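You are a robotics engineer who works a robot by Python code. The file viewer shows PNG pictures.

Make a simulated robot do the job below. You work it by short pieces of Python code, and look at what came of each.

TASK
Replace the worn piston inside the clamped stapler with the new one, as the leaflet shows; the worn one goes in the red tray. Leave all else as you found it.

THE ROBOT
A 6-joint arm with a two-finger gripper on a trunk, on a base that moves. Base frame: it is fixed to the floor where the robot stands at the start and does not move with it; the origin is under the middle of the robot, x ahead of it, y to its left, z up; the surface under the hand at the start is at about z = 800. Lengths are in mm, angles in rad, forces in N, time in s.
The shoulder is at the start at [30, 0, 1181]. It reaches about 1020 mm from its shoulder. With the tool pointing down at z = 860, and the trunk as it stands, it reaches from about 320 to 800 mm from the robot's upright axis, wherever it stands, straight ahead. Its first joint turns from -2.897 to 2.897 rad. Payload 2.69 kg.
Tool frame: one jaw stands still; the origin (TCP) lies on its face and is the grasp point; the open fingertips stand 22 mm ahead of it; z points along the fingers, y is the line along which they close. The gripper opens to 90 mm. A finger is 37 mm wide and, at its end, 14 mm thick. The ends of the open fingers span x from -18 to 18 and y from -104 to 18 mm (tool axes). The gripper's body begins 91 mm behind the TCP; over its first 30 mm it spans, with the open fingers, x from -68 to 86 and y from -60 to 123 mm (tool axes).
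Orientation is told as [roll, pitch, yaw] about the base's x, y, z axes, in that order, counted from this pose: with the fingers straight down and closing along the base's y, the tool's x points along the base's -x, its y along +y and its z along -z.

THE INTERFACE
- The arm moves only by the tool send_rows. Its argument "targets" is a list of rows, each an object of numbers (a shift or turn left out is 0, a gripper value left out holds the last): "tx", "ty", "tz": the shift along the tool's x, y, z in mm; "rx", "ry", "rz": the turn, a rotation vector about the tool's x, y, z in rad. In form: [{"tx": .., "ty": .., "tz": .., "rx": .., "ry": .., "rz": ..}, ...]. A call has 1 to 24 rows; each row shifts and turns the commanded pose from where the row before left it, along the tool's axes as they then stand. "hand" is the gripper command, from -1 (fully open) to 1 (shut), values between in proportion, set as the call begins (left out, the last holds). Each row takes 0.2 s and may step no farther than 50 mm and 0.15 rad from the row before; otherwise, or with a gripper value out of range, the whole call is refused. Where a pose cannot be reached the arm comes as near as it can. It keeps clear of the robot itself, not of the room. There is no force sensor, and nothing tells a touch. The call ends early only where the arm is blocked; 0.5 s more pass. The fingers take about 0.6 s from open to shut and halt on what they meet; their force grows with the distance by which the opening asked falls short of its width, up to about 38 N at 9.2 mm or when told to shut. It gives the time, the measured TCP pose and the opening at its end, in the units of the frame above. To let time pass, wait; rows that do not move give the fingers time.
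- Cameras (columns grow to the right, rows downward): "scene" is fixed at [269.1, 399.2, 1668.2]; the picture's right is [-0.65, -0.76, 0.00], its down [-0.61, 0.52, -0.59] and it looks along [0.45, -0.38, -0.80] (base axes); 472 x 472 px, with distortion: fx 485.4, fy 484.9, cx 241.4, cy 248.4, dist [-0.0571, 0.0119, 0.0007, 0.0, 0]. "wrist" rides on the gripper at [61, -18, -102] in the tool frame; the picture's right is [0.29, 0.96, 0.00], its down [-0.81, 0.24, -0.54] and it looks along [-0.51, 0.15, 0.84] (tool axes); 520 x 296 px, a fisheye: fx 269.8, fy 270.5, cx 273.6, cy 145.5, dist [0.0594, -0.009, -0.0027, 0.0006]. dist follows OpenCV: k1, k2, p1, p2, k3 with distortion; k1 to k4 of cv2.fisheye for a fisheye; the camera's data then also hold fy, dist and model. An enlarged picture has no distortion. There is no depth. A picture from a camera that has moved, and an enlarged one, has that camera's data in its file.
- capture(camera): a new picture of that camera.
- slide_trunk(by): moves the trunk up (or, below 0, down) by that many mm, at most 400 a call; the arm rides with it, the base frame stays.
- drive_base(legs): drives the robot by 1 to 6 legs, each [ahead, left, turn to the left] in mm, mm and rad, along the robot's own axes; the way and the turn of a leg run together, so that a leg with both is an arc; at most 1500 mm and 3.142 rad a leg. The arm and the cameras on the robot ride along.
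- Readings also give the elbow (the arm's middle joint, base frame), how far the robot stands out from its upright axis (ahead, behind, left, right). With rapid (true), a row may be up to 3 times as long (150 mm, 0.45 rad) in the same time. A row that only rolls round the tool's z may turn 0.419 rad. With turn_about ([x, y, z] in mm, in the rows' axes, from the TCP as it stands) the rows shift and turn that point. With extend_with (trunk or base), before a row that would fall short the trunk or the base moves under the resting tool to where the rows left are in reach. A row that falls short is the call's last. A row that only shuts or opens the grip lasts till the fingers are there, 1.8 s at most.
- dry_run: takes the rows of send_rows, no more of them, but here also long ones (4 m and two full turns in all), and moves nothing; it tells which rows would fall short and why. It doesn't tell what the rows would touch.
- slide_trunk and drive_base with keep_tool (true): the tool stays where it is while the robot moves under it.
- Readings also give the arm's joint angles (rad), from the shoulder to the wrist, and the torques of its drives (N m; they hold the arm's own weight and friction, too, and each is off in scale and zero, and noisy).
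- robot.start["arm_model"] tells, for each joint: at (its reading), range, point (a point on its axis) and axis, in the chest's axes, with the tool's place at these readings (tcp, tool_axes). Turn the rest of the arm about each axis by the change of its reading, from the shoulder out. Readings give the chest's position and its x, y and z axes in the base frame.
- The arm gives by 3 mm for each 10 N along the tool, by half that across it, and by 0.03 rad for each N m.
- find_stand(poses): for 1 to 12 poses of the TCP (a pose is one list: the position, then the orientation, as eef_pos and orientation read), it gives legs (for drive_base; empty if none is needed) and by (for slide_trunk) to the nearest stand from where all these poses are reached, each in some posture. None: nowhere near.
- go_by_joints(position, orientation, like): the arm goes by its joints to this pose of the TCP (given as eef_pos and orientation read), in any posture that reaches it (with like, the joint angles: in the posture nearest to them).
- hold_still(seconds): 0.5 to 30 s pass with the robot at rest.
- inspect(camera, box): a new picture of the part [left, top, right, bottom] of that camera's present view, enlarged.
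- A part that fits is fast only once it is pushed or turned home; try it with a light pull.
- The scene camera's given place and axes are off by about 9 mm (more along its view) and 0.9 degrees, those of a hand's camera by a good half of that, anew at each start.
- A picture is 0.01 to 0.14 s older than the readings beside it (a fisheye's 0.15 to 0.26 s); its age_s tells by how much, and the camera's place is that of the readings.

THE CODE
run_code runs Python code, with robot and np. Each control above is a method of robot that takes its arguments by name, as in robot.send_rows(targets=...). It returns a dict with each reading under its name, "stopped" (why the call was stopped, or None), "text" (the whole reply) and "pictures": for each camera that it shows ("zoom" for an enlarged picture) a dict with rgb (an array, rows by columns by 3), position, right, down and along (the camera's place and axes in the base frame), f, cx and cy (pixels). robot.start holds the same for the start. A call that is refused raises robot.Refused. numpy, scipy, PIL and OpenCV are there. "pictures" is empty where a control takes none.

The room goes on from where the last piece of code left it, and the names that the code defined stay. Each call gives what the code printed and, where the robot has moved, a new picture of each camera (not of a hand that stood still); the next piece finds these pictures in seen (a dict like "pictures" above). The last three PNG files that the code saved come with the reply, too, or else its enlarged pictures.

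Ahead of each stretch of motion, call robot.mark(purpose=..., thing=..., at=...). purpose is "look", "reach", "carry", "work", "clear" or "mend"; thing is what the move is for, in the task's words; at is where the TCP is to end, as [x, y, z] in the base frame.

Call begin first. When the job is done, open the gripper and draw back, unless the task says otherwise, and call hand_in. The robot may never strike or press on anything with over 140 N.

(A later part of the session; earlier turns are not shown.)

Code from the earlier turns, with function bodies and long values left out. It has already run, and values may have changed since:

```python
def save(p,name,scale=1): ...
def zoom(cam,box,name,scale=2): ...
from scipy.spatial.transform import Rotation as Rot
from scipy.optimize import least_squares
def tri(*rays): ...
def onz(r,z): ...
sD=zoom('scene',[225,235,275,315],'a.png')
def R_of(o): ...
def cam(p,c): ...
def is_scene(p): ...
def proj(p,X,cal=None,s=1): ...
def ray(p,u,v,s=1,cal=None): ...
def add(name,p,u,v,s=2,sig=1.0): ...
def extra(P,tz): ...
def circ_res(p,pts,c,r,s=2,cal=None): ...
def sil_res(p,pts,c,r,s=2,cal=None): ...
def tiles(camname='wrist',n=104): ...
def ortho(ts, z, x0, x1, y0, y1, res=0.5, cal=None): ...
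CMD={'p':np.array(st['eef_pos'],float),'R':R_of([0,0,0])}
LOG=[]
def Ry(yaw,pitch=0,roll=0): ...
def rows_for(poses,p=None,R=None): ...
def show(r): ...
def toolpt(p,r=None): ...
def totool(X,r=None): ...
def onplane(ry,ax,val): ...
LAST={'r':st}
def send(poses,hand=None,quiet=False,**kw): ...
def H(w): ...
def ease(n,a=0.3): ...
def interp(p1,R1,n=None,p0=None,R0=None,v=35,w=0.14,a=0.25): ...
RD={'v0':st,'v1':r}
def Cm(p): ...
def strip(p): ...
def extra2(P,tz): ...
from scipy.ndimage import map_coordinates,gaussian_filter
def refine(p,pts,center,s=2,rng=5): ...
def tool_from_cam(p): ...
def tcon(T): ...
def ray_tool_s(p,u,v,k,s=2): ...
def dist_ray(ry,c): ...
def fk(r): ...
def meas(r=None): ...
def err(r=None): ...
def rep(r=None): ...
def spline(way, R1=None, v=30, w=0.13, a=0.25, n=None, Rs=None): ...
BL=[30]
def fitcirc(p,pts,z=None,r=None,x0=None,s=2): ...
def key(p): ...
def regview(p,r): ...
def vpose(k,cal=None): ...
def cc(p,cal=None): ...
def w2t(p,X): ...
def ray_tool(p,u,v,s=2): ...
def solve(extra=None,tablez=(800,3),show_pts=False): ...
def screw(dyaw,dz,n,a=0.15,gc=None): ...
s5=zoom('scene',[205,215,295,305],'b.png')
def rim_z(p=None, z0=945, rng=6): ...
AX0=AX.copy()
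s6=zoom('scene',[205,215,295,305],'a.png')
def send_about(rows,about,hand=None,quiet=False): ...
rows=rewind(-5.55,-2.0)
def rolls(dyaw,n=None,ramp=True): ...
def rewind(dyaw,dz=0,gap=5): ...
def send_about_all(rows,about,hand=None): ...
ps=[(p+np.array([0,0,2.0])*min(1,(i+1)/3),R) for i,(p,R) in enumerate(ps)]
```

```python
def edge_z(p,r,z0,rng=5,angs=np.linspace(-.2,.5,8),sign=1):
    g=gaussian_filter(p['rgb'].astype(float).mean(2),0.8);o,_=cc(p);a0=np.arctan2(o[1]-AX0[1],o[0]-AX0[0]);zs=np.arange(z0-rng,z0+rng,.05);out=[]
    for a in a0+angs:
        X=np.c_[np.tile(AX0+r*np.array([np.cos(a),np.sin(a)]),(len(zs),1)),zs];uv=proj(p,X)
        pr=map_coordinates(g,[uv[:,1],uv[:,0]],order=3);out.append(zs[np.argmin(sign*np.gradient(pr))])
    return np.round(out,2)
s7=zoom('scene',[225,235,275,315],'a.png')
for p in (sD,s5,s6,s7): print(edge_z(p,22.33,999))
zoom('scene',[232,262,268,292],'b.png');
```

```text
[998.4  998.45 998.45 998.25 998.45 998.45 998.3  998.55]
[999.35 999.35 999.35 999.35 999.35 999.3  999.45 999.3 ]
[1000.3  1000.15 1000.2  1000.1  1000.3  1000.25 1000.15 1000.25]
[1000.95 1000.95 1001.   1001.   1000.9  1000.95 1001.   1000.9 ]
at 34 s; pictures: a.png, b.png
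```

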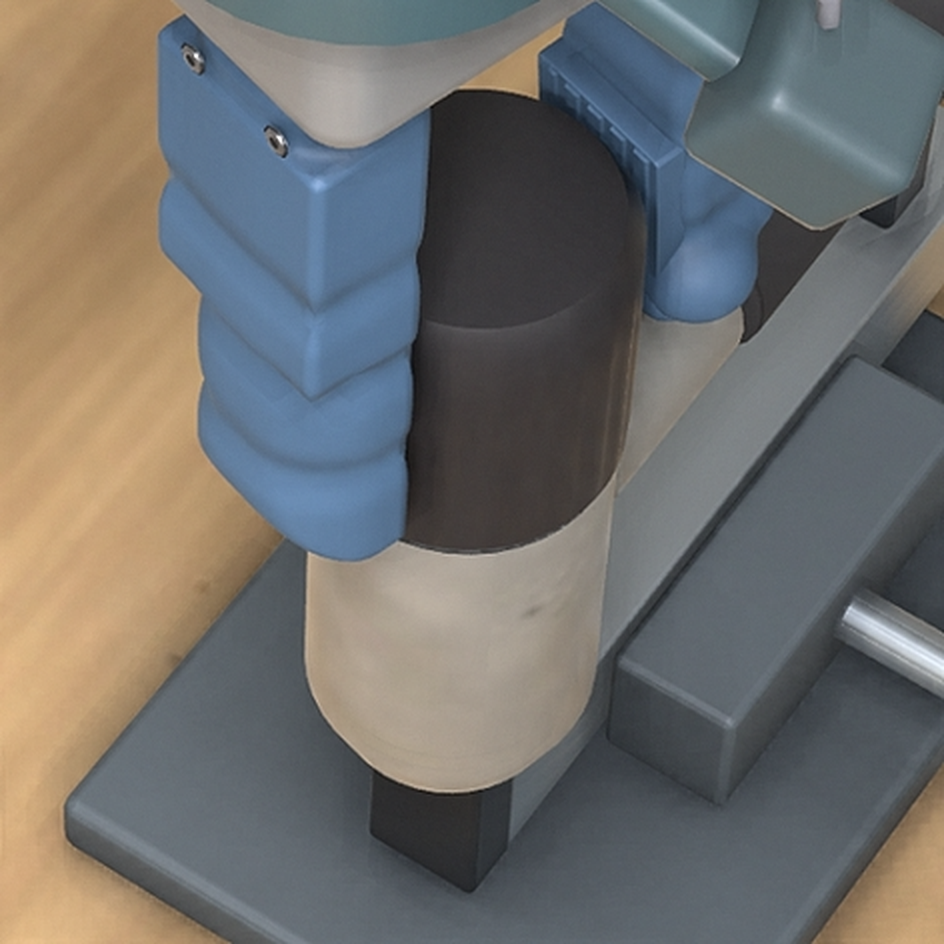

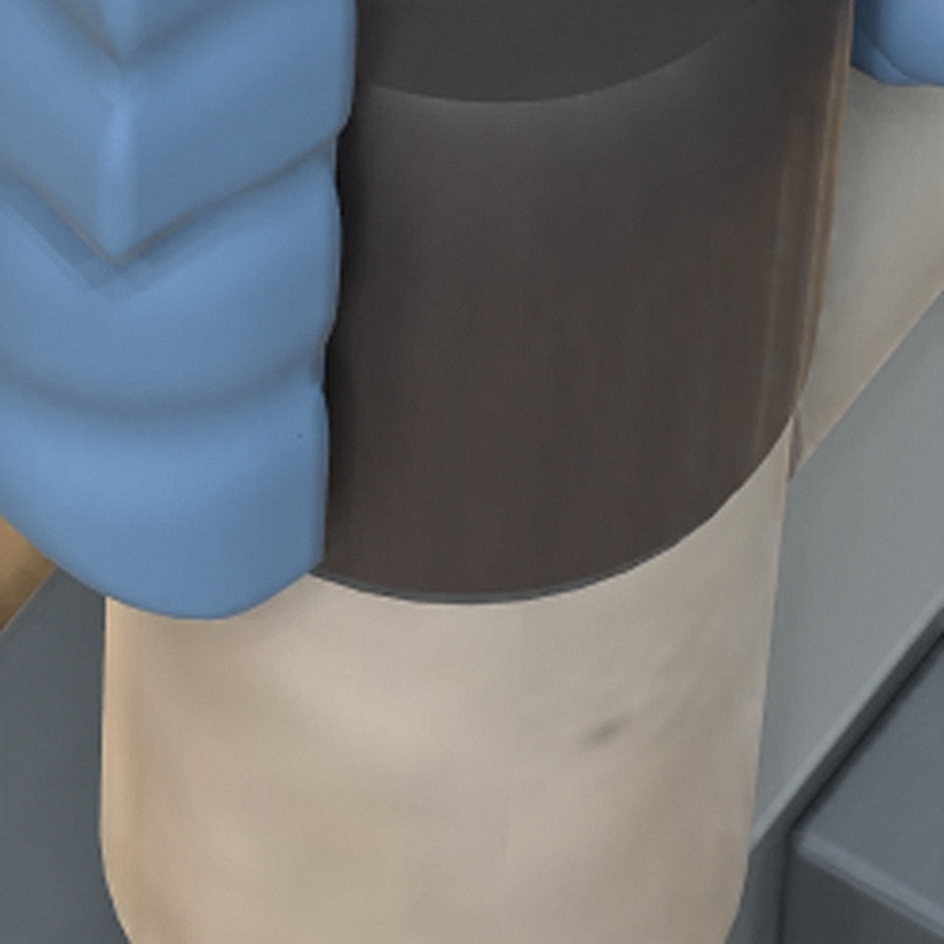

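```python
robot.mark(purpose='work',thing='stapler cap',at=[616,27,980])
r=send(screw(2.8,2.0,21,a=0.1));rep()
s8=zoom('scene',[225,235,275,315],'a.png');print(edge_z(s8,22.33,1002))
```

```text
t 38.7 pos [613.6, 28.3, 979.0] ori [0.004, -0.005, 2.801] w 48.3 stopped None
   cmd [616.37  27.59 979.72] err [-2.77  0.71 -0.72] roterr [-2.1  6.1  1. ] q [-0.049, 0.709, 0.0, 1.67, -0.003, 0.764, -2.751] tq [-1.09, -29.61, -0.22, -12.07, 0.85, -0.13, 0.01]
   meas [614.36  28.41 979.38] err [-2.01  0.82 -0.35] rot mrad [-1.36  6.66  0.62]  axis in tool [  1.11 -23.85  -0.09]
[1001.9  1001.85 1001.8  1001.8  1001.85 1001.9  1001.95 1001.9 ]
at 39 s; pictures: scene, wrist, a.png
```

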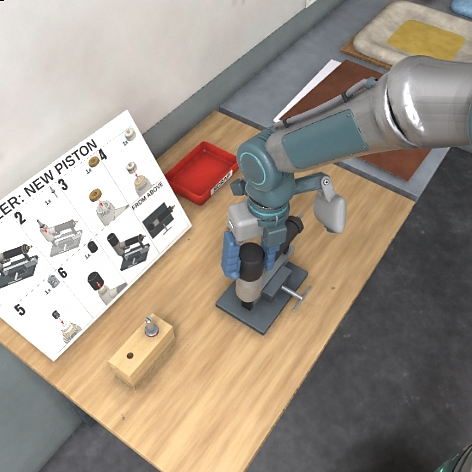

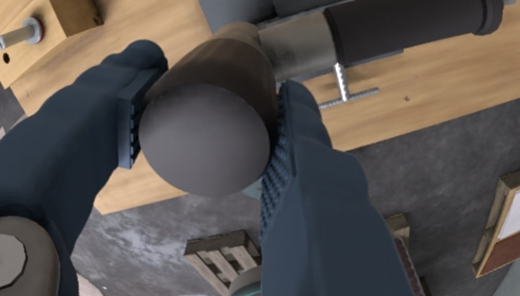

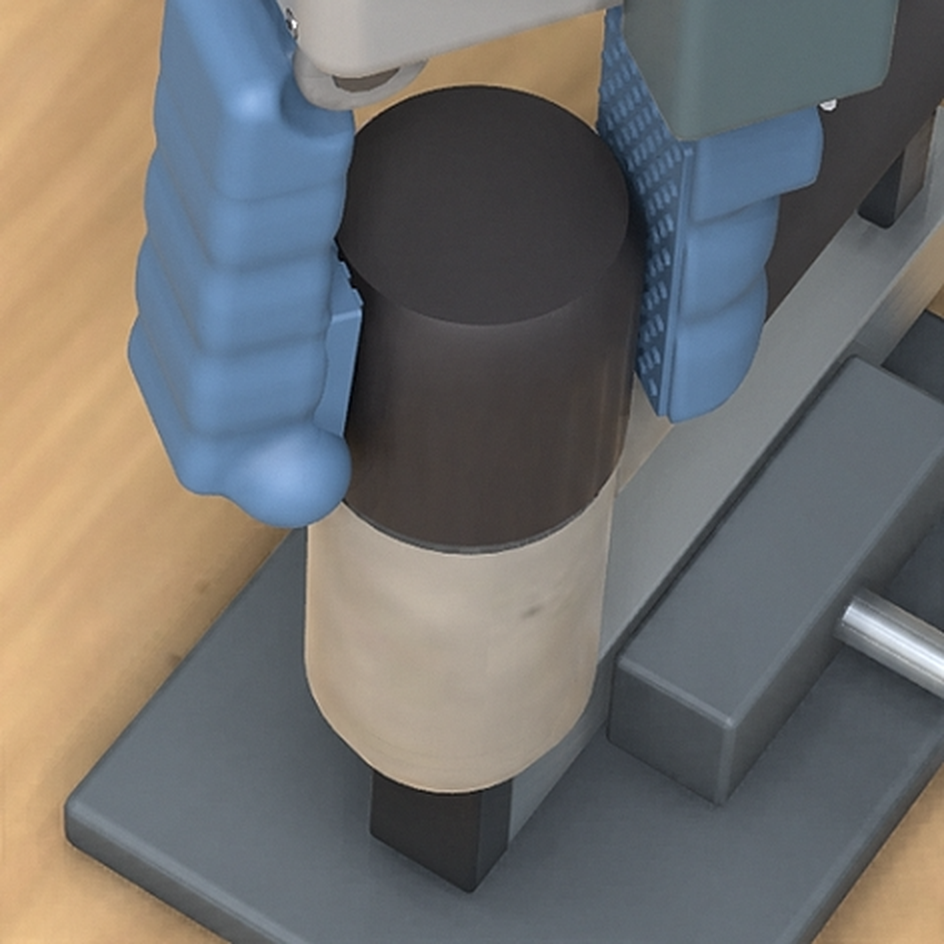

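```python
robot.mark(purpose='reach',thing='stapler cap',at=[632,27,978])
r=send_about_all(rewind(-5.55,-3.5),[0.9,-28.9,0],hand=H(63));rep()
print(edge_z(robot.inspect(camera='scene',box=[225,235,275,315])['pictures']['zoom'],22.33,1002))
robot.mark(purpose='work',thing='stapler cap',at=[623,74,980])
r=send([(CMD['p'].copy(),CMD['R'].copy())],hand=1)
ps=screw(2.75,0.9,21,a=0.1);ps=[(p+np.array([0,0,2.5])*min(1,(i+1)/3),R) for i,(p,R) in enumerate(ps)]
r=send(ps);rep()
s9=zoom('scene',[225,235,275,315],'a.png');print(edge_z(s9,22.33,1004))
```

```text
t 48.0 pos [631.9, 26.0, 977.3] ori [0.0, 0.002, -2.757] w 62.2 stopped None
   cmd [633.52  27.37 976.22] err [-1.62 -1.37  1.08] roterr [ 0.8 -1.9 -7. ] q [-0.044, 0.74, 0.0, 1.611, 0.0, 0.785, 2.801] tq [-1.33, -26.58, 0.1, -9.17, 0.55, 0.76, 0.1]
   meas [632.41  26.33 978.41] err [-1.11 -1.04  2.19] rot mrad [-0.01 -0.92 -7.84]  axis in tool [  0.68 -25.8   -0.01]
[1005.55 1004.55  998.   1001.75 1001.9  1001.85 1001.85 1001.9 ]
t 49.1 pos [630.9, 26.6, 977.8] ori [0.002, 0.002, -2.758] w 49.9 stopped None
   cmd [633.52  27.37 976.22] err [-2.62 -0.77  1.58] roterr [-1.1 -2.6 -8. ] q [-0.045, 0.74, 0.0, 1.611, -0.002, 0.785, 2.805] tq [-0.73, -27.22, -0.06, -9.45, 0.56, 0.38, 0.1]
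t 53.8 pos [624.6, 74.1, 977.9] ori [0.0, 0.002, -0.006] w 49.9 stopped None
   cmd [626.13  73.7  979.62] err [-1.53  0.4  -1.72] roterr [ 0.  2. -6.] q [-0.124, 0.735, 0.0, 1.62, 0.003, 0.785, 0.126] tq [-0.92, -28.5, -0.12, -9.74, 0.57, 0.29, 0.08]
   meas [624.86  74.09 978.01] err [-1.27  0.38 -1.61] rot mrad [ 2.19  1.73 -6.85]  axis in tool [  1.32 -23.58  -0.05]
[1002.8  1002.75 1002.8  1002.7  1002.75 1002.75 1002.7  1002.9 ]
at 54 s; pictures: scene, wrist, a.png
```

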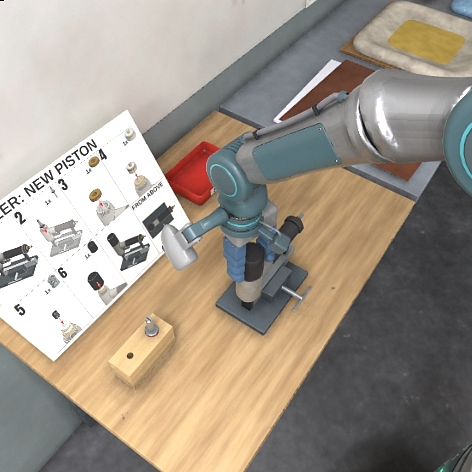

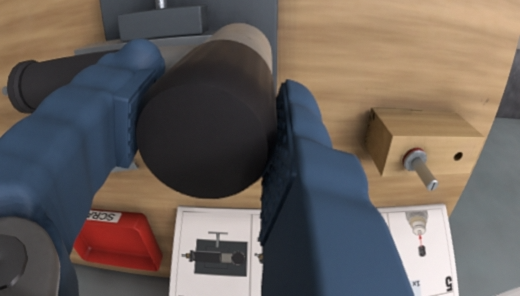

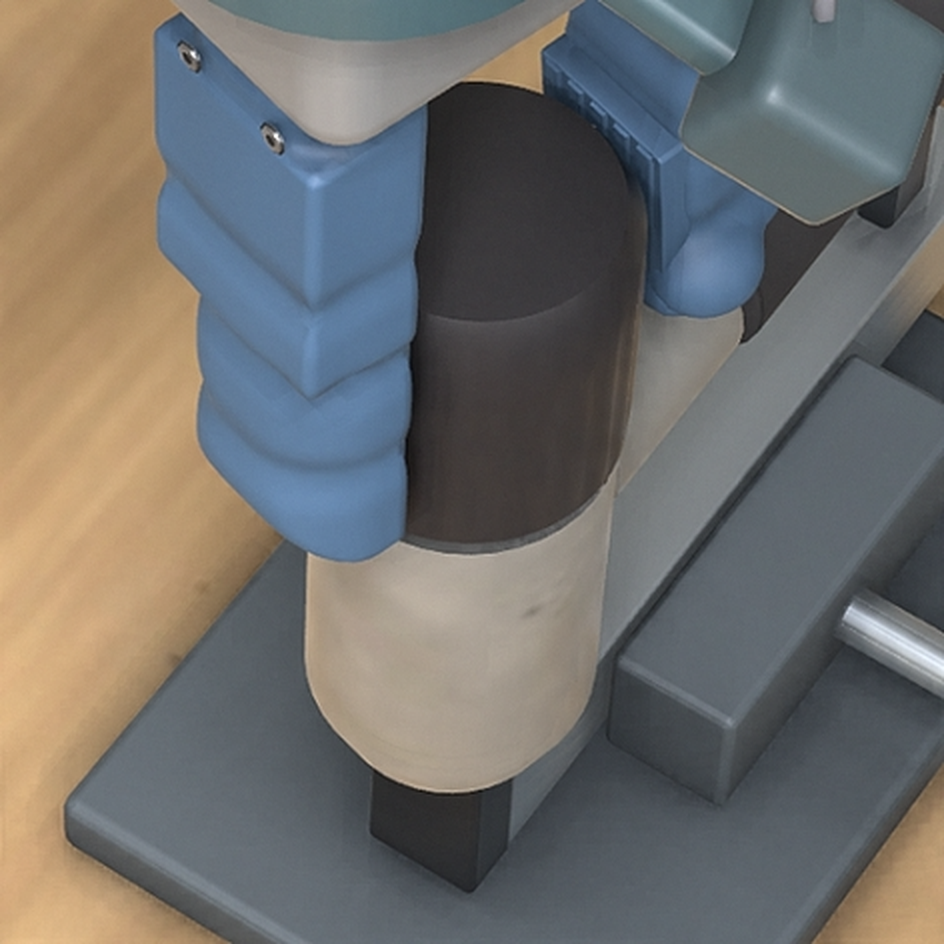

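```python
robot.mark(purpose='work',thing='stapler cap',at=[616,27,981])
r=send(screw(2.8,0.9,21,a=0.1));rep()
s10=zoom('scene',[225,235,275,315],'a.png');print(edge_z(s10,22.33,1005))
```

```text
t 58.2 pos [614.8, 26.9, 980.1] ori [0.002, 0.001, 2.788] w 49.9 stopped None
   cmd [616.37  27.59 980.52] err [-1.57 -0.69 -0.42] roterr [ -2.2  -0.3 -12. ] q [-0.051, 0.707, 0.0, 1.672, -0.007, 0.759, -2.731] tq [-2.61, -25.17, 0.0, -9.48, 1.06, -0.28, -0.05]
   meas [614.04  27.41 980.57] err [-2.34 -0.18  0.05] rot mrad [ -3.27   0.85 -13.69]  axis in tool [  0.72 -24.91  -0.08]
[1003.65 1003.65 1003.6  1003.65 1003.5  1003.7  1003.7  1003.65]
at 58 s; pictures: scene, wrist, a.png
```

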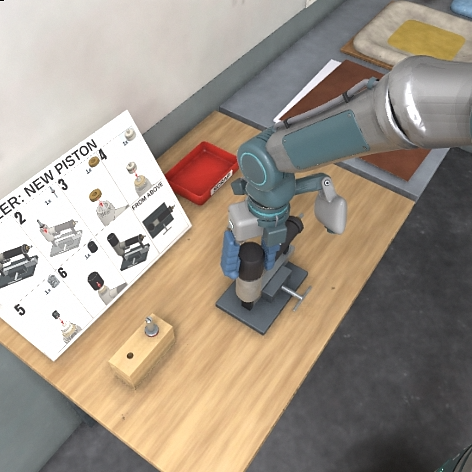

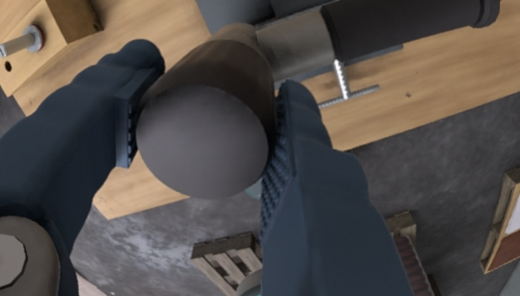

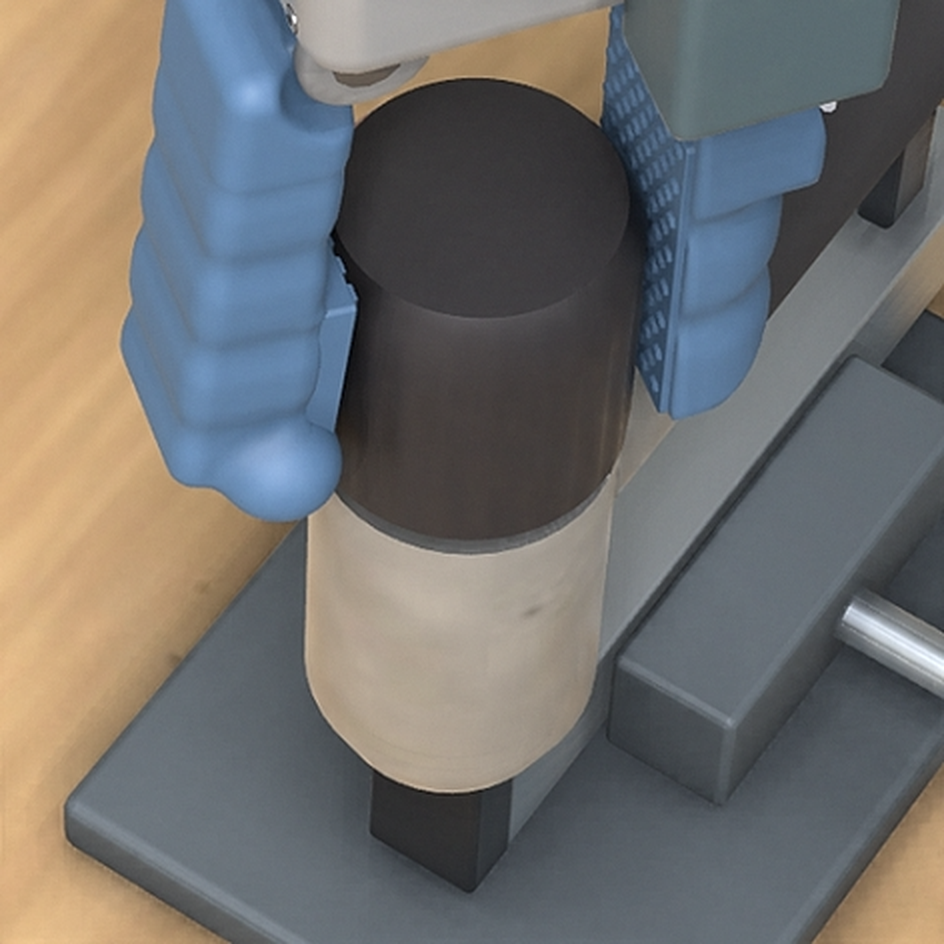

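```python
robot.mark(purpose='reach',thing='stapler cap',at=[632,27,979])
r=send_about_all(rewind(-5.55,-3.0),[0.9,-28.9,0],hand=H(63));rep()
print(edge_z(robot.inspect(camera='scene',box=[225,235,275,315])['pictures']['zoom'],22.33,1004))
robot.mark(purpose='work',thing='stapler cap',at=[623,74,982])
r=send([(CMD['p'].copy(),CMD['R'].copy())],hand=1)
ps=screw(2.75,1.2,21,a=0.1);ps=[(p+np.array([0,0,2.5])*min(1,(i+1)/3),R) for i,(p,R) in enumerate(ps)]
r=send(ps);rep()
s9=zoom('scene',[225,235,275,315],'a.png');print(edge_z(s9,22.33,1006))
```

```text
t 67.6 pos [632.3, 27.2, 978.1] ori [-0.001, 0.005, -2.753] w 62.9 stopped None
   cmd [633.52  27.37 977.52] err [-1.22 -0.17  0.58] roterr [ 2.8 -4.2 -3. ] q [-0.045, 0.74, 0.0, 1.611, 0.002, 0.782, 2.798] tq [-1.2, -25.12, 0.05, -7.44, 0.42, 0.45, 0.04]
   meas [632.21  27.55 978.22] err [-1.31  0.18  0.7 ] rot mrad [ 2.14 -4.93 -3.79]  axis in tool [  0.51 -24.6    0.01]
[1001.85 1008.75 1001.15 1003.65 1003.6  1003.65 1003.65 1003.55]
t 68.7 pos [632.1, 27.7, 978.1] ori [0.004, 0.001, -2.756] w 48.1 stopped None
   cmd [633.52  27.37 977.52] err [-1.42  0.33  0.58] roterr [-3.3 -2.4 -6. ] q [-0.049, 0.742, 0.0, 1.607, -0.007, 0.787, 2.808] tq [-1.53, -24.41, -0.09, -7.5, 0.63, 0.82, 0.02]
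t 73.4 pos [624.4, 74.6, 981.5] ori [-0.004, 0.004, -0.007] w 48.1 stopped None
   cmd [626.13  73.7  981.22] err [-1.73  0.9   0.28] roterr [-4.  4. -7.] q [-0.127, 0.733, 0.0, 1.616, -0.007, 0.794, 0.14] tq [-0.89, -26.15, -0.18, -8.55, 0.54, 0.31, 0.13]
   meas [624.37  74.71 982.2 ] err [-1.76  1.01  0.98] rot mrad [-3.64  3.87 -7.64]  axis in tool [  0.8  -24.21   0.09]
[1004.8  1005.   1005.15 1005.4  1005.55 1005.8  1006.   1006.3 ]
at 73 s; pictures: scene, wrist, a.png
```

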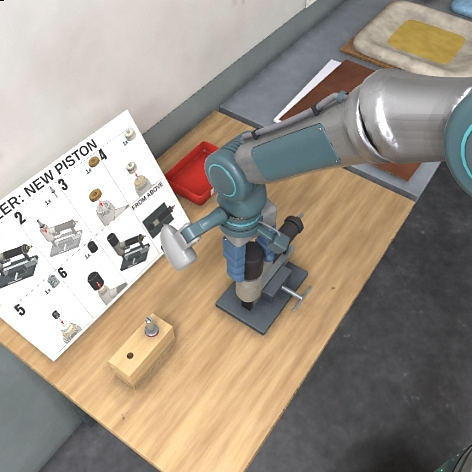

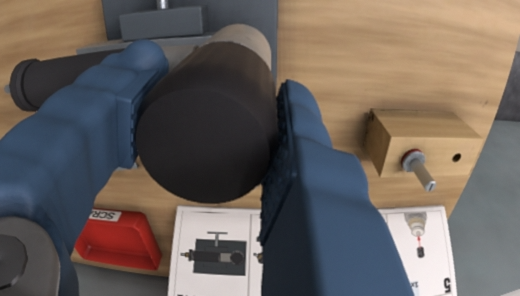

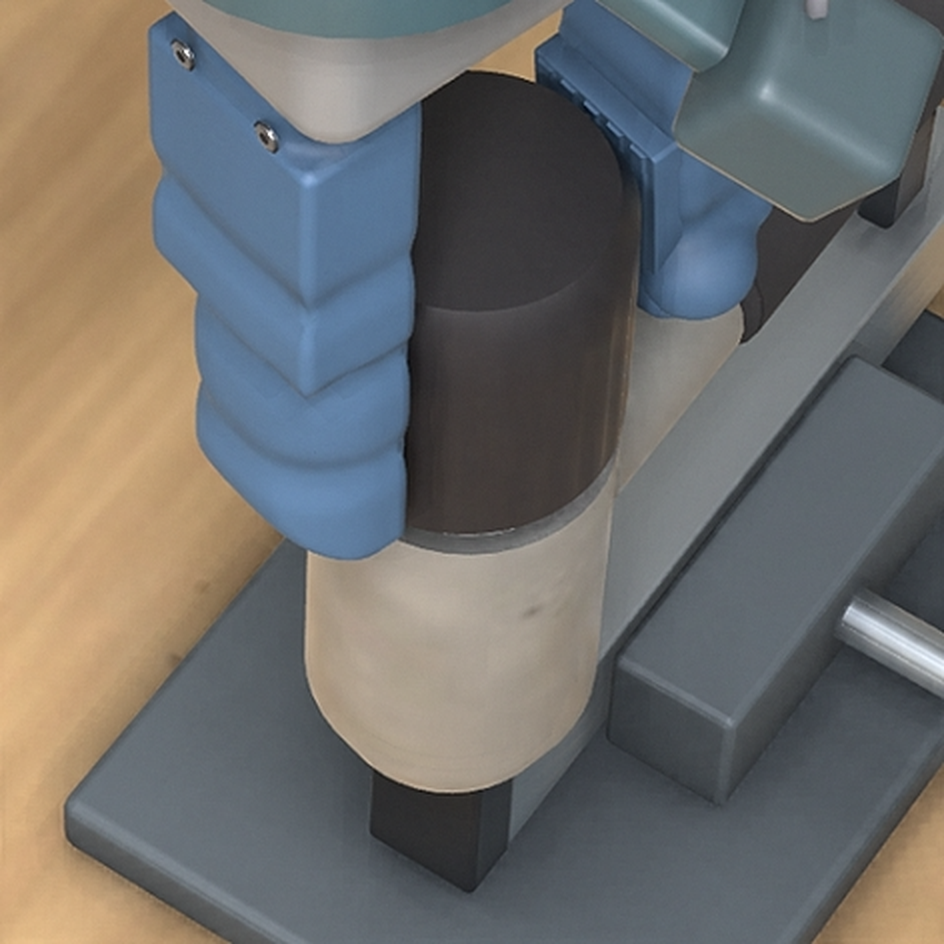

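```python
CAPGRIP=dict(p=CMD['p'].copy(),R=CMD['R'].copy())
robot.mark(purpose='carry',thing='stapler cap',at=[624,74,1050])
p0=CMD['p']+np.array([-0.6,-0.8,0]);R=CMD['R']
r=send([(p0+[0,0,z],R) for z in (1,2.5,4.5,7,9)]);rep()
s11=zoom('scene',[225,235,275,315],'a.png');print(edge_z(s11,22.33,1013))
```

```text
t 75.1 pos [623.4, 75.8, 990.0] ori [-0.003, 0.005, -0.008] w 48.1 stopped None
   cmd [625.53  72.9  990.22] err [-2.13  2.9  -0.22] roterr [-3.  5. -8.] q [-0.127, 0.719, 0.0, 1.613, -0.002, 0.812, 0.134] tq [1.47, -25.81, -0.17, -9.79, -0.06, 0.11, 0.08]
   meas [624.57  76.51 990.26] err [-0.96  3.6   0.04] rot mrad [-3.3   4.6  -7.41]  axis in tool [  1.   -26.     0.09]
[1013.1  1013.3  1013.55 1013.85 1014.1  1014.4  1014.65 1015.15]
at 75 s; pictures: scene, wrist, a.png
```

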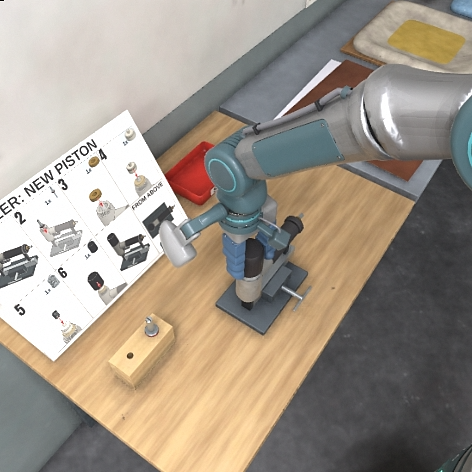

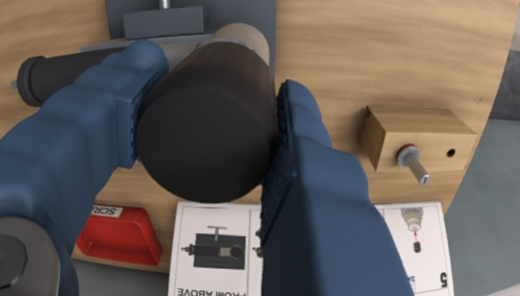

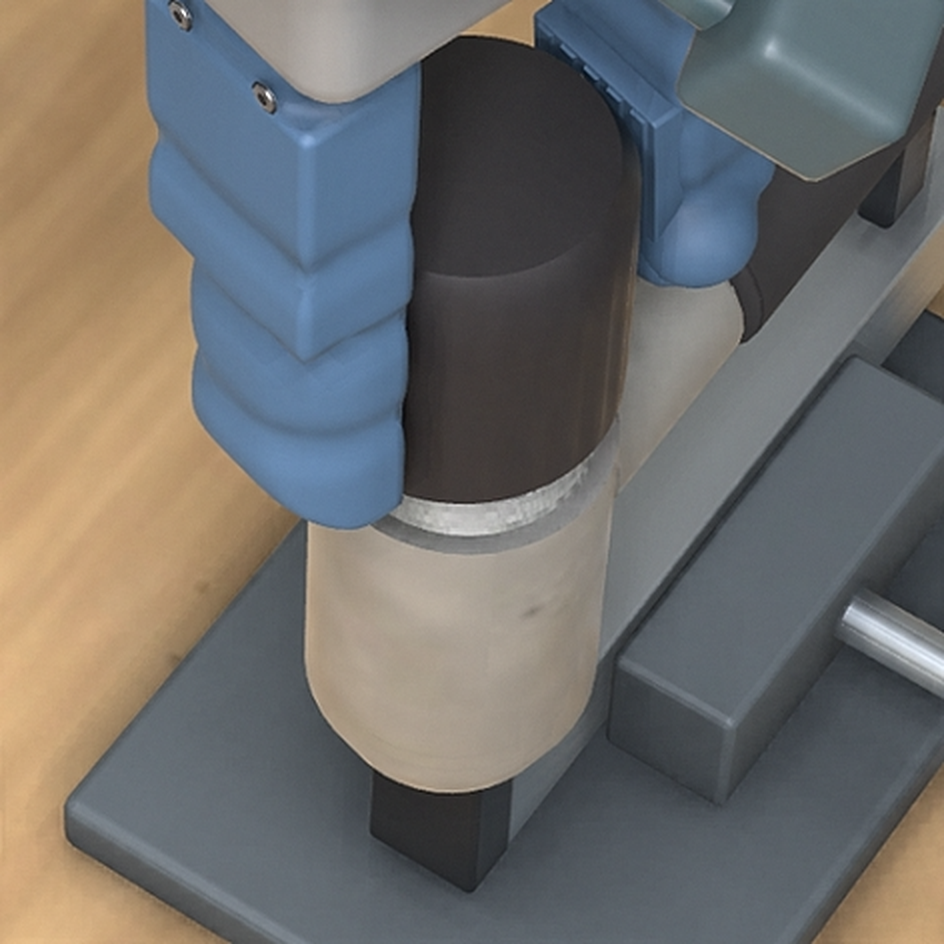

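```python
robot.mark(purpose='carry',thing='stapler cap',at=[481,294,830])
p0=CMD['p']+np.array([0,-1.8,0]);R=Ry(0)
lift=[(p0+[0,0,z],R) for z in (2,6,12,20,30,42,55)]
pk=np.array([482,294,830.])
sv=dict(CMD);CMD['p']=lift[-1][0];CMD['R']=R
BL[0]=45
rest=spline([p0+[0,0,95],[520,230,1050],[pk[0],pk[1],930],[pk[0],pk[1],838]],R,v=45,a=0.2)
CMD.update(sv)
print(len(rest),[p.round(0).tolist() for p,_ in rest[:6]])
r=send(lift+rest);rep()
sa=zoom('scene',[230,243,270,288],'a.png')
wa=zoom('wrist',[90,10,370,290],'b.png')
```

```text
13 [[626.0, 71.0, 1054.0], [624.0, 74.0, 1078.0], [602.0, 107.0, 1077.0], [578.0, 142.0, 1069.0], [555.0, 178.0, 1062.0], [532.0, 212.0, 1051.0]]
t 80.2 pos [481.3, 296.9, 838.9] ori [-0.002, 0.004, -0.005] w 48.1 stopped None
   cmd [482. 294. 838.] err [-0.7  2.9  0.9] roterr [-2.  4. -5.] q [-0.581, 0.901, 0.0, 1.803, 0.002, 0.44, 0.586] tq [1.3, -26.38, 0.15, -6.45, -0.12, 0.1, 0.13]
   meas [481.64 297.41 839.5 ] err [-0.36  3.41  1.5 ] rot mrad [-2.12  4.77 -5.49]  axis in tool [-143.09 -246.12   -0.16]
at 80 s; pictures: scene, wrist, a.png, b.png
```

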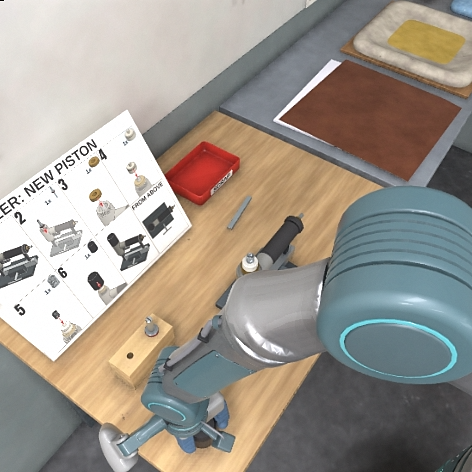

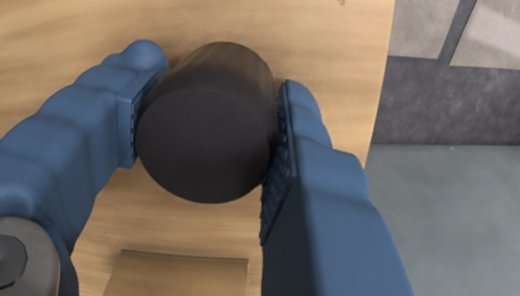

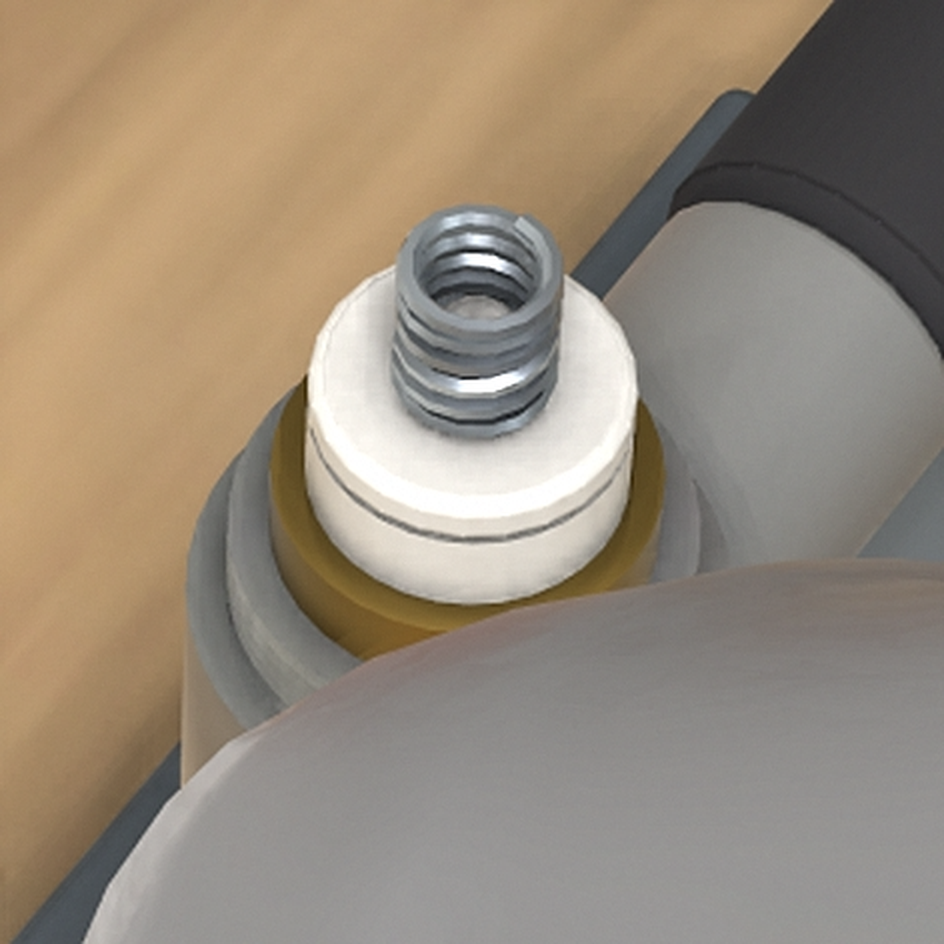

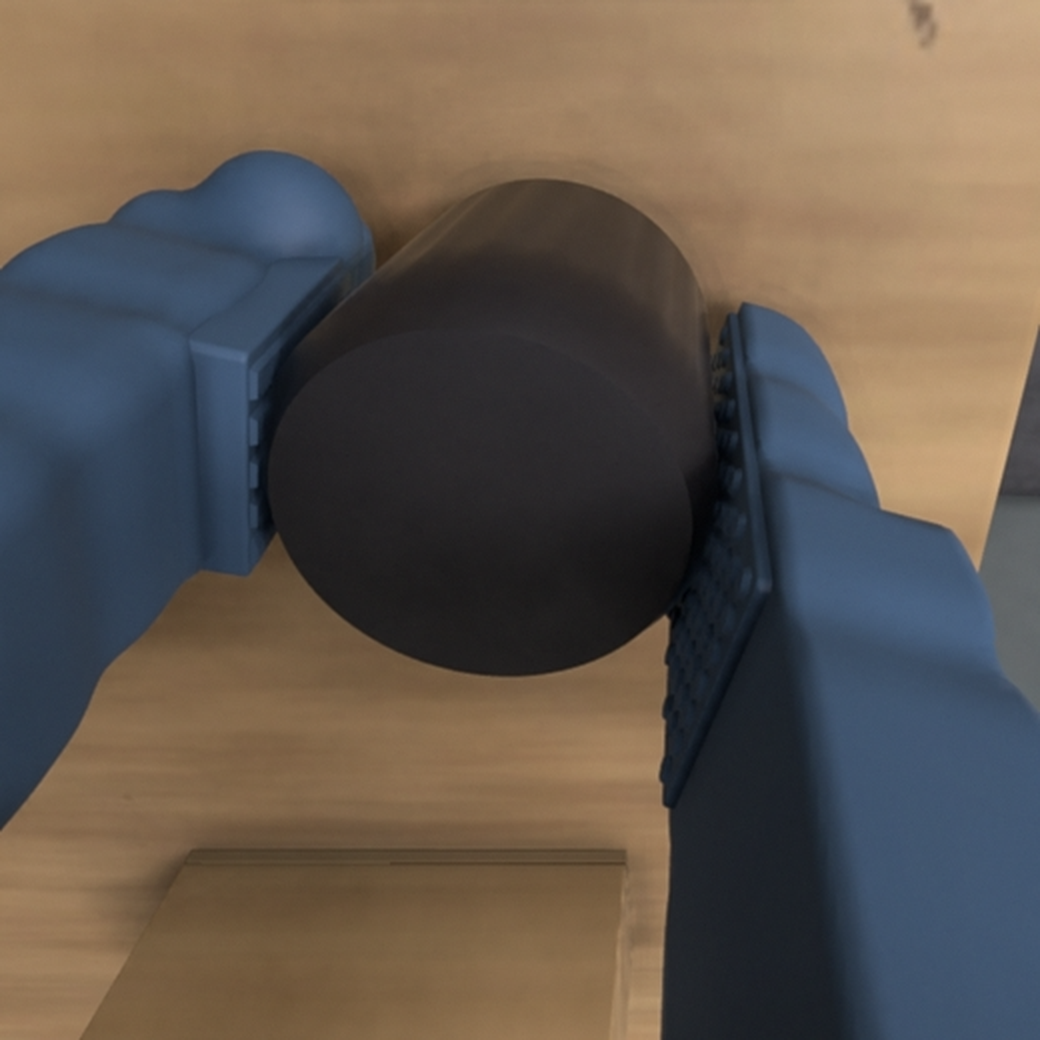

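```python
def fit_tool(p,pts,r=None,z=None,x0=(0,-24,0,20),s=2):
    # circle square to the tool's z, in the tool frame
    rays=[ray_tool(p,u,v,s) for u,v in pts];x0=np.array(x0,float)
    def full(x):
        c=x0.copy();c[:2]=x[:2];k=2
        if z is None: c[2]=x[k];k+=1
        else: c[2]=z
        c[3]=x[k] if r is None else r
        return c
    xi=list(x0[:2])+([x0[2]] if z is None else [])+([x0[3]] if r is None else [])
    f=lambda x:[np.linalg.norm(onplane(ry,2,full(x)[2])[:2]-full(x)[:2])-full(x)[3] for ry in rays]
    sol=least_squares(f,xi,loss='soft_l1',f_scale=0.1);return full(sol.x),np.abs(sol.fun).max()
pts=refine(wa,[(295,390),(269,480),(305,578),(400,652),(515,676),(620,648),(691,525)],np.array([480,500]),rng=3)
print(fit_tool(wa,pts,r=22.33,x0=(0,-24,-24,22)))
pts2=refine(wa,[(490,188),(545,179),(610,196),(660,232),(695,282)],np.array([540,350]),rng=3)
print(fit_tool(wa,pts2,r=25.45,x0=(0,-24,29,25)))
p0=CMD['p'].copy();R=CMD['R']
r=send([(p0-[0,0,z],R) for z in (4,8,10.5,12)]);rep()
wb=zoom('wrist',[90,10,370,290],'b.png')
```

```text
(array([  0.66, -23.21, -25.41,  22.33]), np.float64(0.08109665955210588))
(array([  0.05, -23.57,  30.84,  25.45]), np.float64(0.015383518827370324))
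t 81.2 pos [481.9, 297.1, 829.0] ori [-0.001, 0.004, -0.006] w 48.1 stopped None
   cmd [482. 294. 826.] err [-0.1  3.1  3. ] roterr [-1.  4. -6.] q [-0.583, 0.927, 0.0, 1.791, -0.002, 0.424, 0.592] tq [1.07, -24.28, 0.09, -6.53, -0.06, -0.01, 0.07]
   meas [481.36 297.8  828.15] err [-0.64  3.8   2.15] rot mrad [-3.38  3.91 -6.9 ]  axis in tool [-143.72 -246.31    0.27]
at 81 s; pictures: scene, wrist, b.png
```

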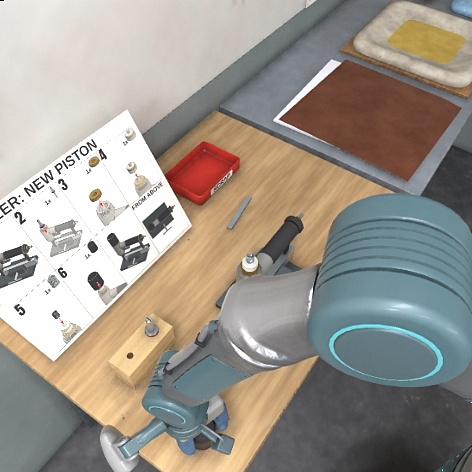

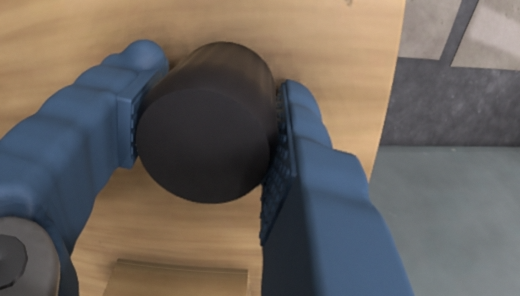

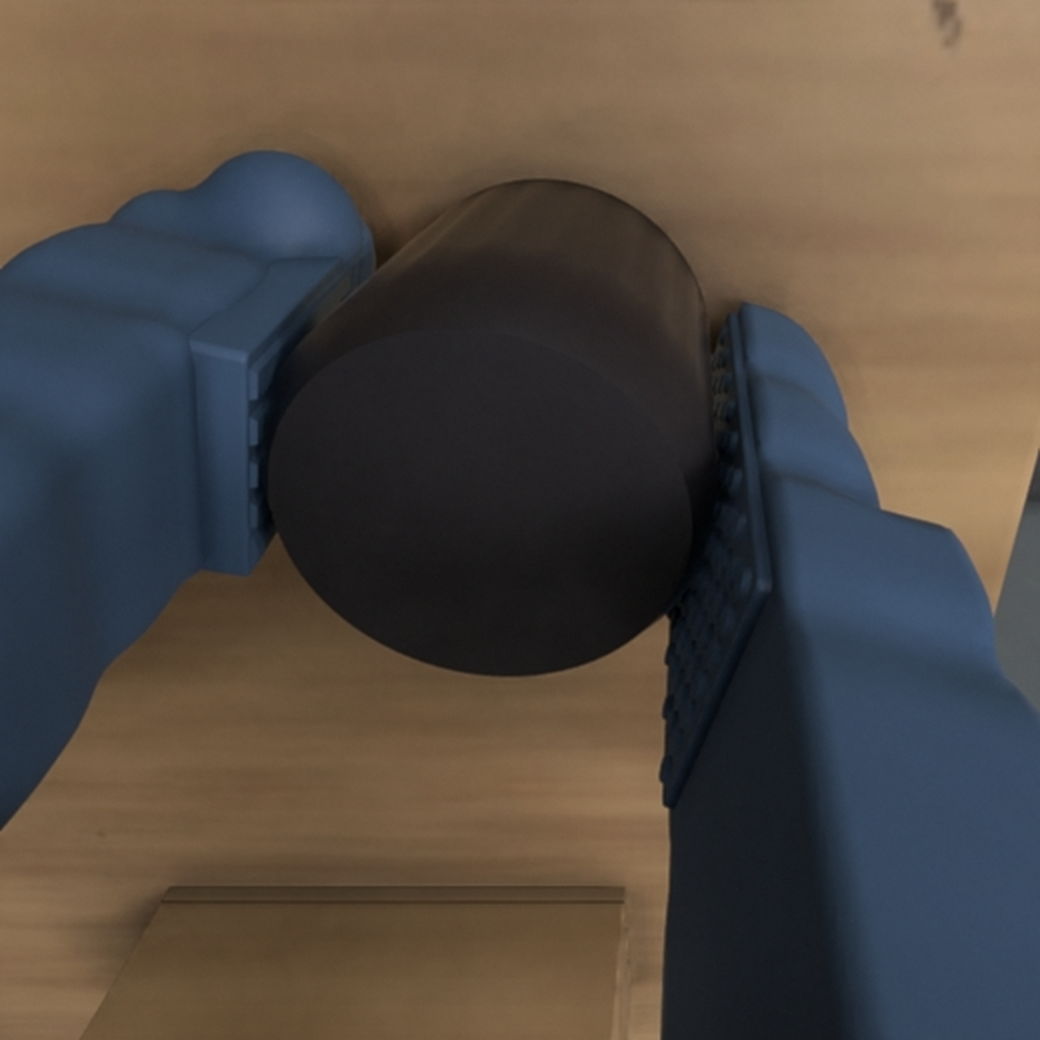

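```python
CAPPARK=dict(p=CMD['p'].copy(),R=CMD['R'].copy(),meas=meas()[0])
def fit_axis(p,pts,ax=None,z0=970,r0=15,r=None,s=2):
    ax=AX0 if ax is None else ax
    sol=least_squares(lambda x:circ_res(p,pts,np.r_[ax,x[0]],x[1] if r is None else r,s),[z0,r0]);return sol.x.round(2),np.abs(sol.fun).max().round(2)
for nm,pts,z0,r0,rr in [('spring top',[(397,268),(563,268),(480,205),(480,333)],1000,7,None),('spring bot',[(476,438),(420,420),(535,420)],980,7,7.3),
 ('valve top',[(472,497),(317,385),(627,390),(365,463)],980,14,None),('valve bot',[(470,604),(360,570),(580,570),(315,520)],965,14,None),
 ('ring top',[(272,470),(665,478),(330,585),(420,622)],965,17,None),('ring bot',[(300,622),(345,655)],955,17,17.6),('neck top',[(228,560),(260,640),(320,685),(245,465)],955,21,None),('body top',[(187,570),(215,665),(260,722)],946,25,25.4)]:
    print(nm,fit_axis(sa,pts,z0=z0,r0=r0,r=rr))
for nm,uv in [('spr',[(394,330),(561,330)]),('valve',[(305,440),(634,440)]),('ring',[(272,490),(664,490)]),('neck',[(226,590)])]: print(nm,sil_res(sa,uv,AX0,0))
```

```text
spring top (array([991.05,   6.83]), np.float64(0.22))
spring bot (array([976.78,   7.  ]), np.float64(0.17))
valve top (array([976.47,  13.33]), np.float64(0.16))
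valve bot (array([962.2 ,  14.34]), np.float64(0.01))
ring top (array([962.24,  17.01]), np.float64(0.27))
ring bot (array([953.82,  17.  ]), np.float64(0.19))
neck top (array([951.74,  20.49]), np.float64(0.39))
body top (array([950.54,  25.  ]), np.float64(1.23))
spr [6.89 7.23]
valve [14.05 14.17]
ring [16.74 17.11]
neck [20.46]
at 81 s; pictures: none, as the robot has not moved
```

```python
def Rt(yaw,phi=0,psi=0): return Ry(yaw)@Rot.from_rotvec([-phi,0,0]).as_matrix()@Rot.from_rotvec([0,psi,0]).as_matrix()
def chain(*segs):
    # segs: functions that plan from CMD; planned one after the other
    sv=dict(CMD);out=[]
    for f in segs:
        o=f();out+=o;CMD['p'],CMD['R']=o[-1]
    CMD.update(sv);return out
YW=-0.8
robot.mark(purpose='clear',thing='stapler cap',at=[482,299,900])
p0=CMD['p'].copy();R=CMD['R']
r=send([(p0+[0,0,1],R),(p0+[0,1.5,2],R),(p0+[0,4,5],R),(p0+[0,5,20],R),(p0+[0,5,45],R),(p0+[0,5,70],R)],hand=H(62),quiet=True)
R1=Rt(YW,0.15);yh=Ry(YW)[:,1]
tgt=np.r_[AX0,1030]+yh*9-np.array([-1.2,1.5,1.5])
robot.mark(purpose='reach',thing='spring',at=[630,56,999])
r=send(spline([[490,290,1000],tgt+[-30,50,35],tgt],R1,v=45,a=0.2),hand=H(26));rep()
RD['v6']=r
w6=zoom('wrist',[170,10,350,190],'a.png')
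s6a=zoom('scene',[215,215,293,293],'b.png')
```

```text
t 86.3 pos [629.6, 57.3, 1027.2] ori [0.15, -0.002, -0.803] w 26.2 stopped None
   cmd [ 631.03   55.28 1028.5 ] err [-1.43  2.02 -1.3 ] roterr [-1.4 -1.4 -3. ] q [-0.058, 0.618, 0.0, 1.695, 0.148, 0.717, 0.754] tq [1.51, -25.18, -0.08, -9.23, 0.08, -0.12, 0.05]
   meas [ 630.02   57.24 1028.52] err [-1.01  1.95  0.02] rot mrad [-1.13 -1.2  -3.02]  axis in tool [-0.22 -9.35 -1.41]
at 86 s; pictures: scene, wrist, a.png, b.png
```

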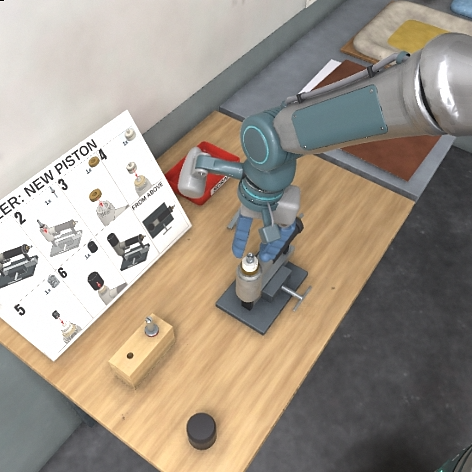

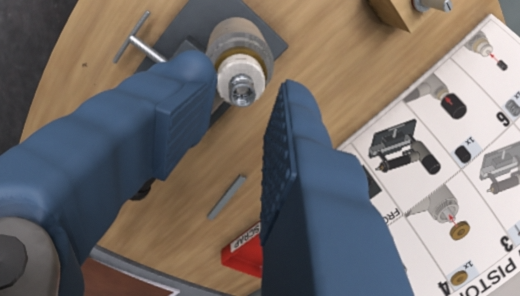

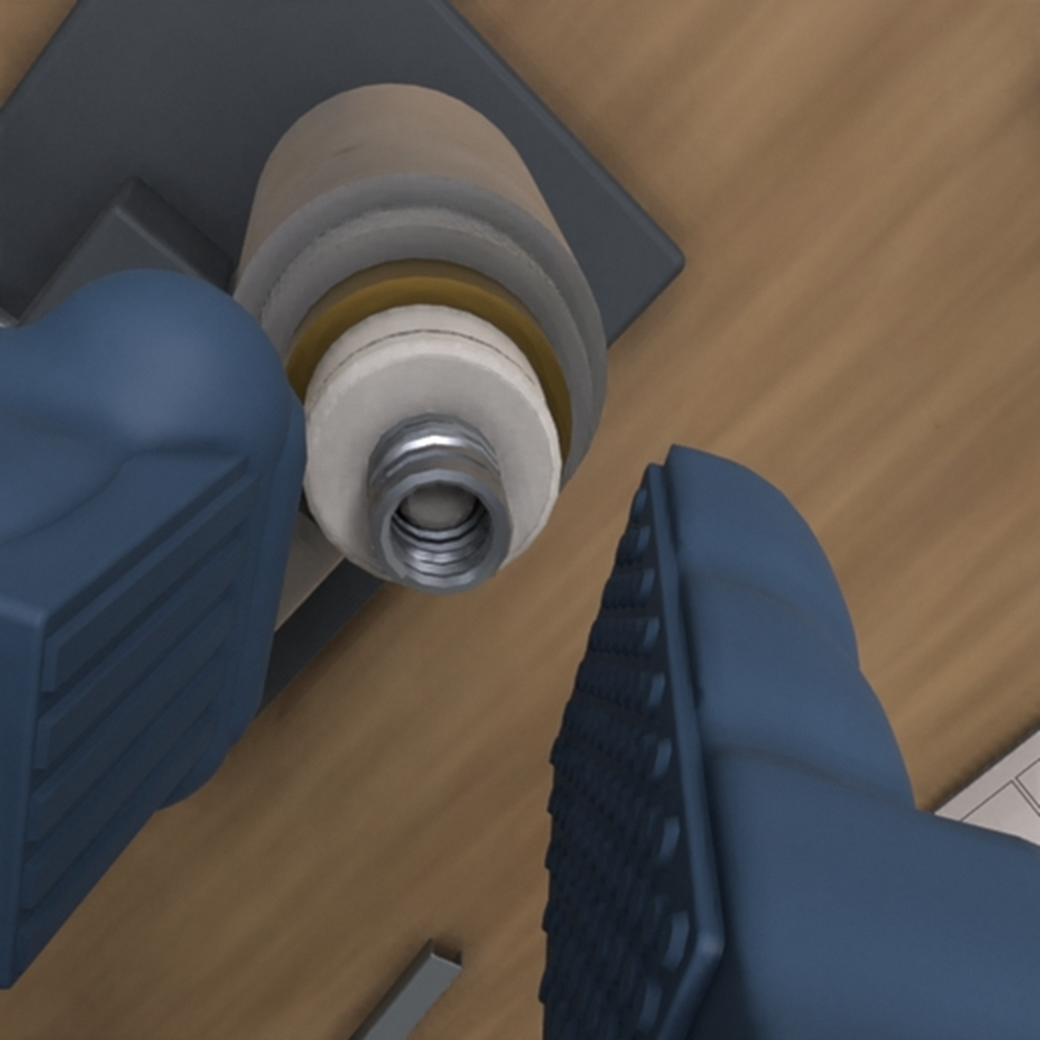

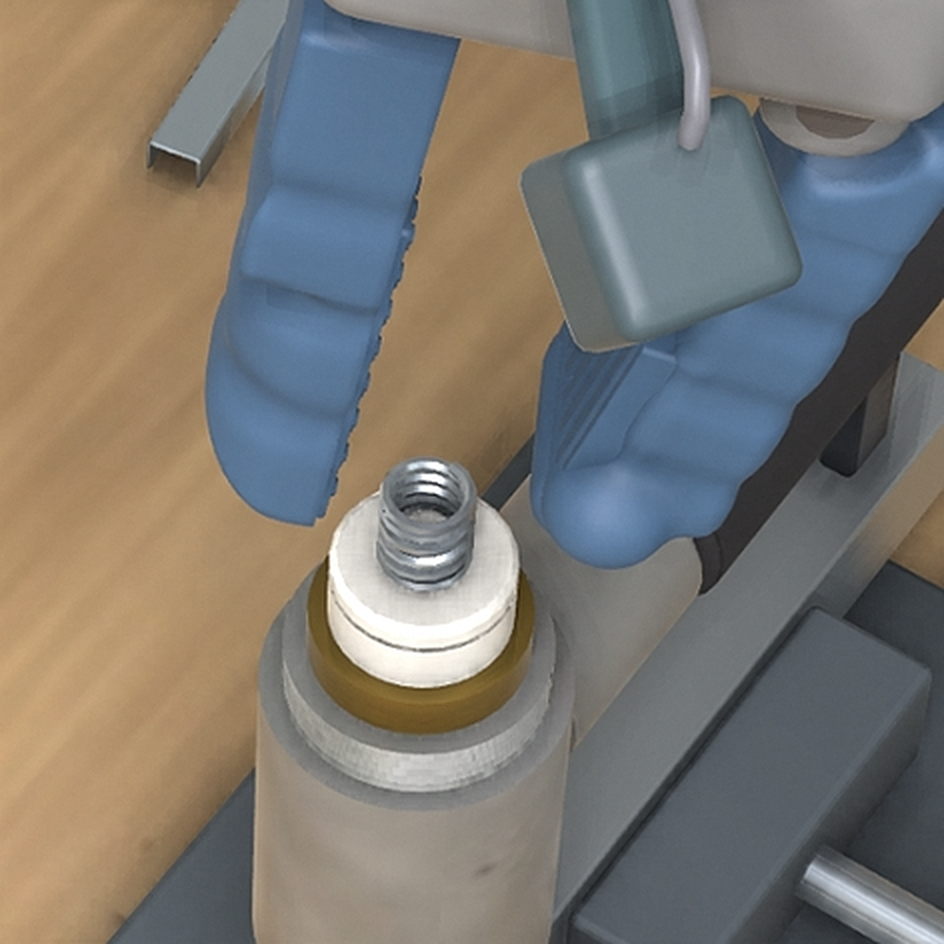

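```python
sb=zoom('scene',[230,243,270,288],'a.png')
w6b=zoom('wrist',[200,30,290,120],'b.png')
w6c=zoom('wrist',[370,0,520,200],'c.png')
```

```text
at 86 s; pictures: a.png, b.png, c.png
```

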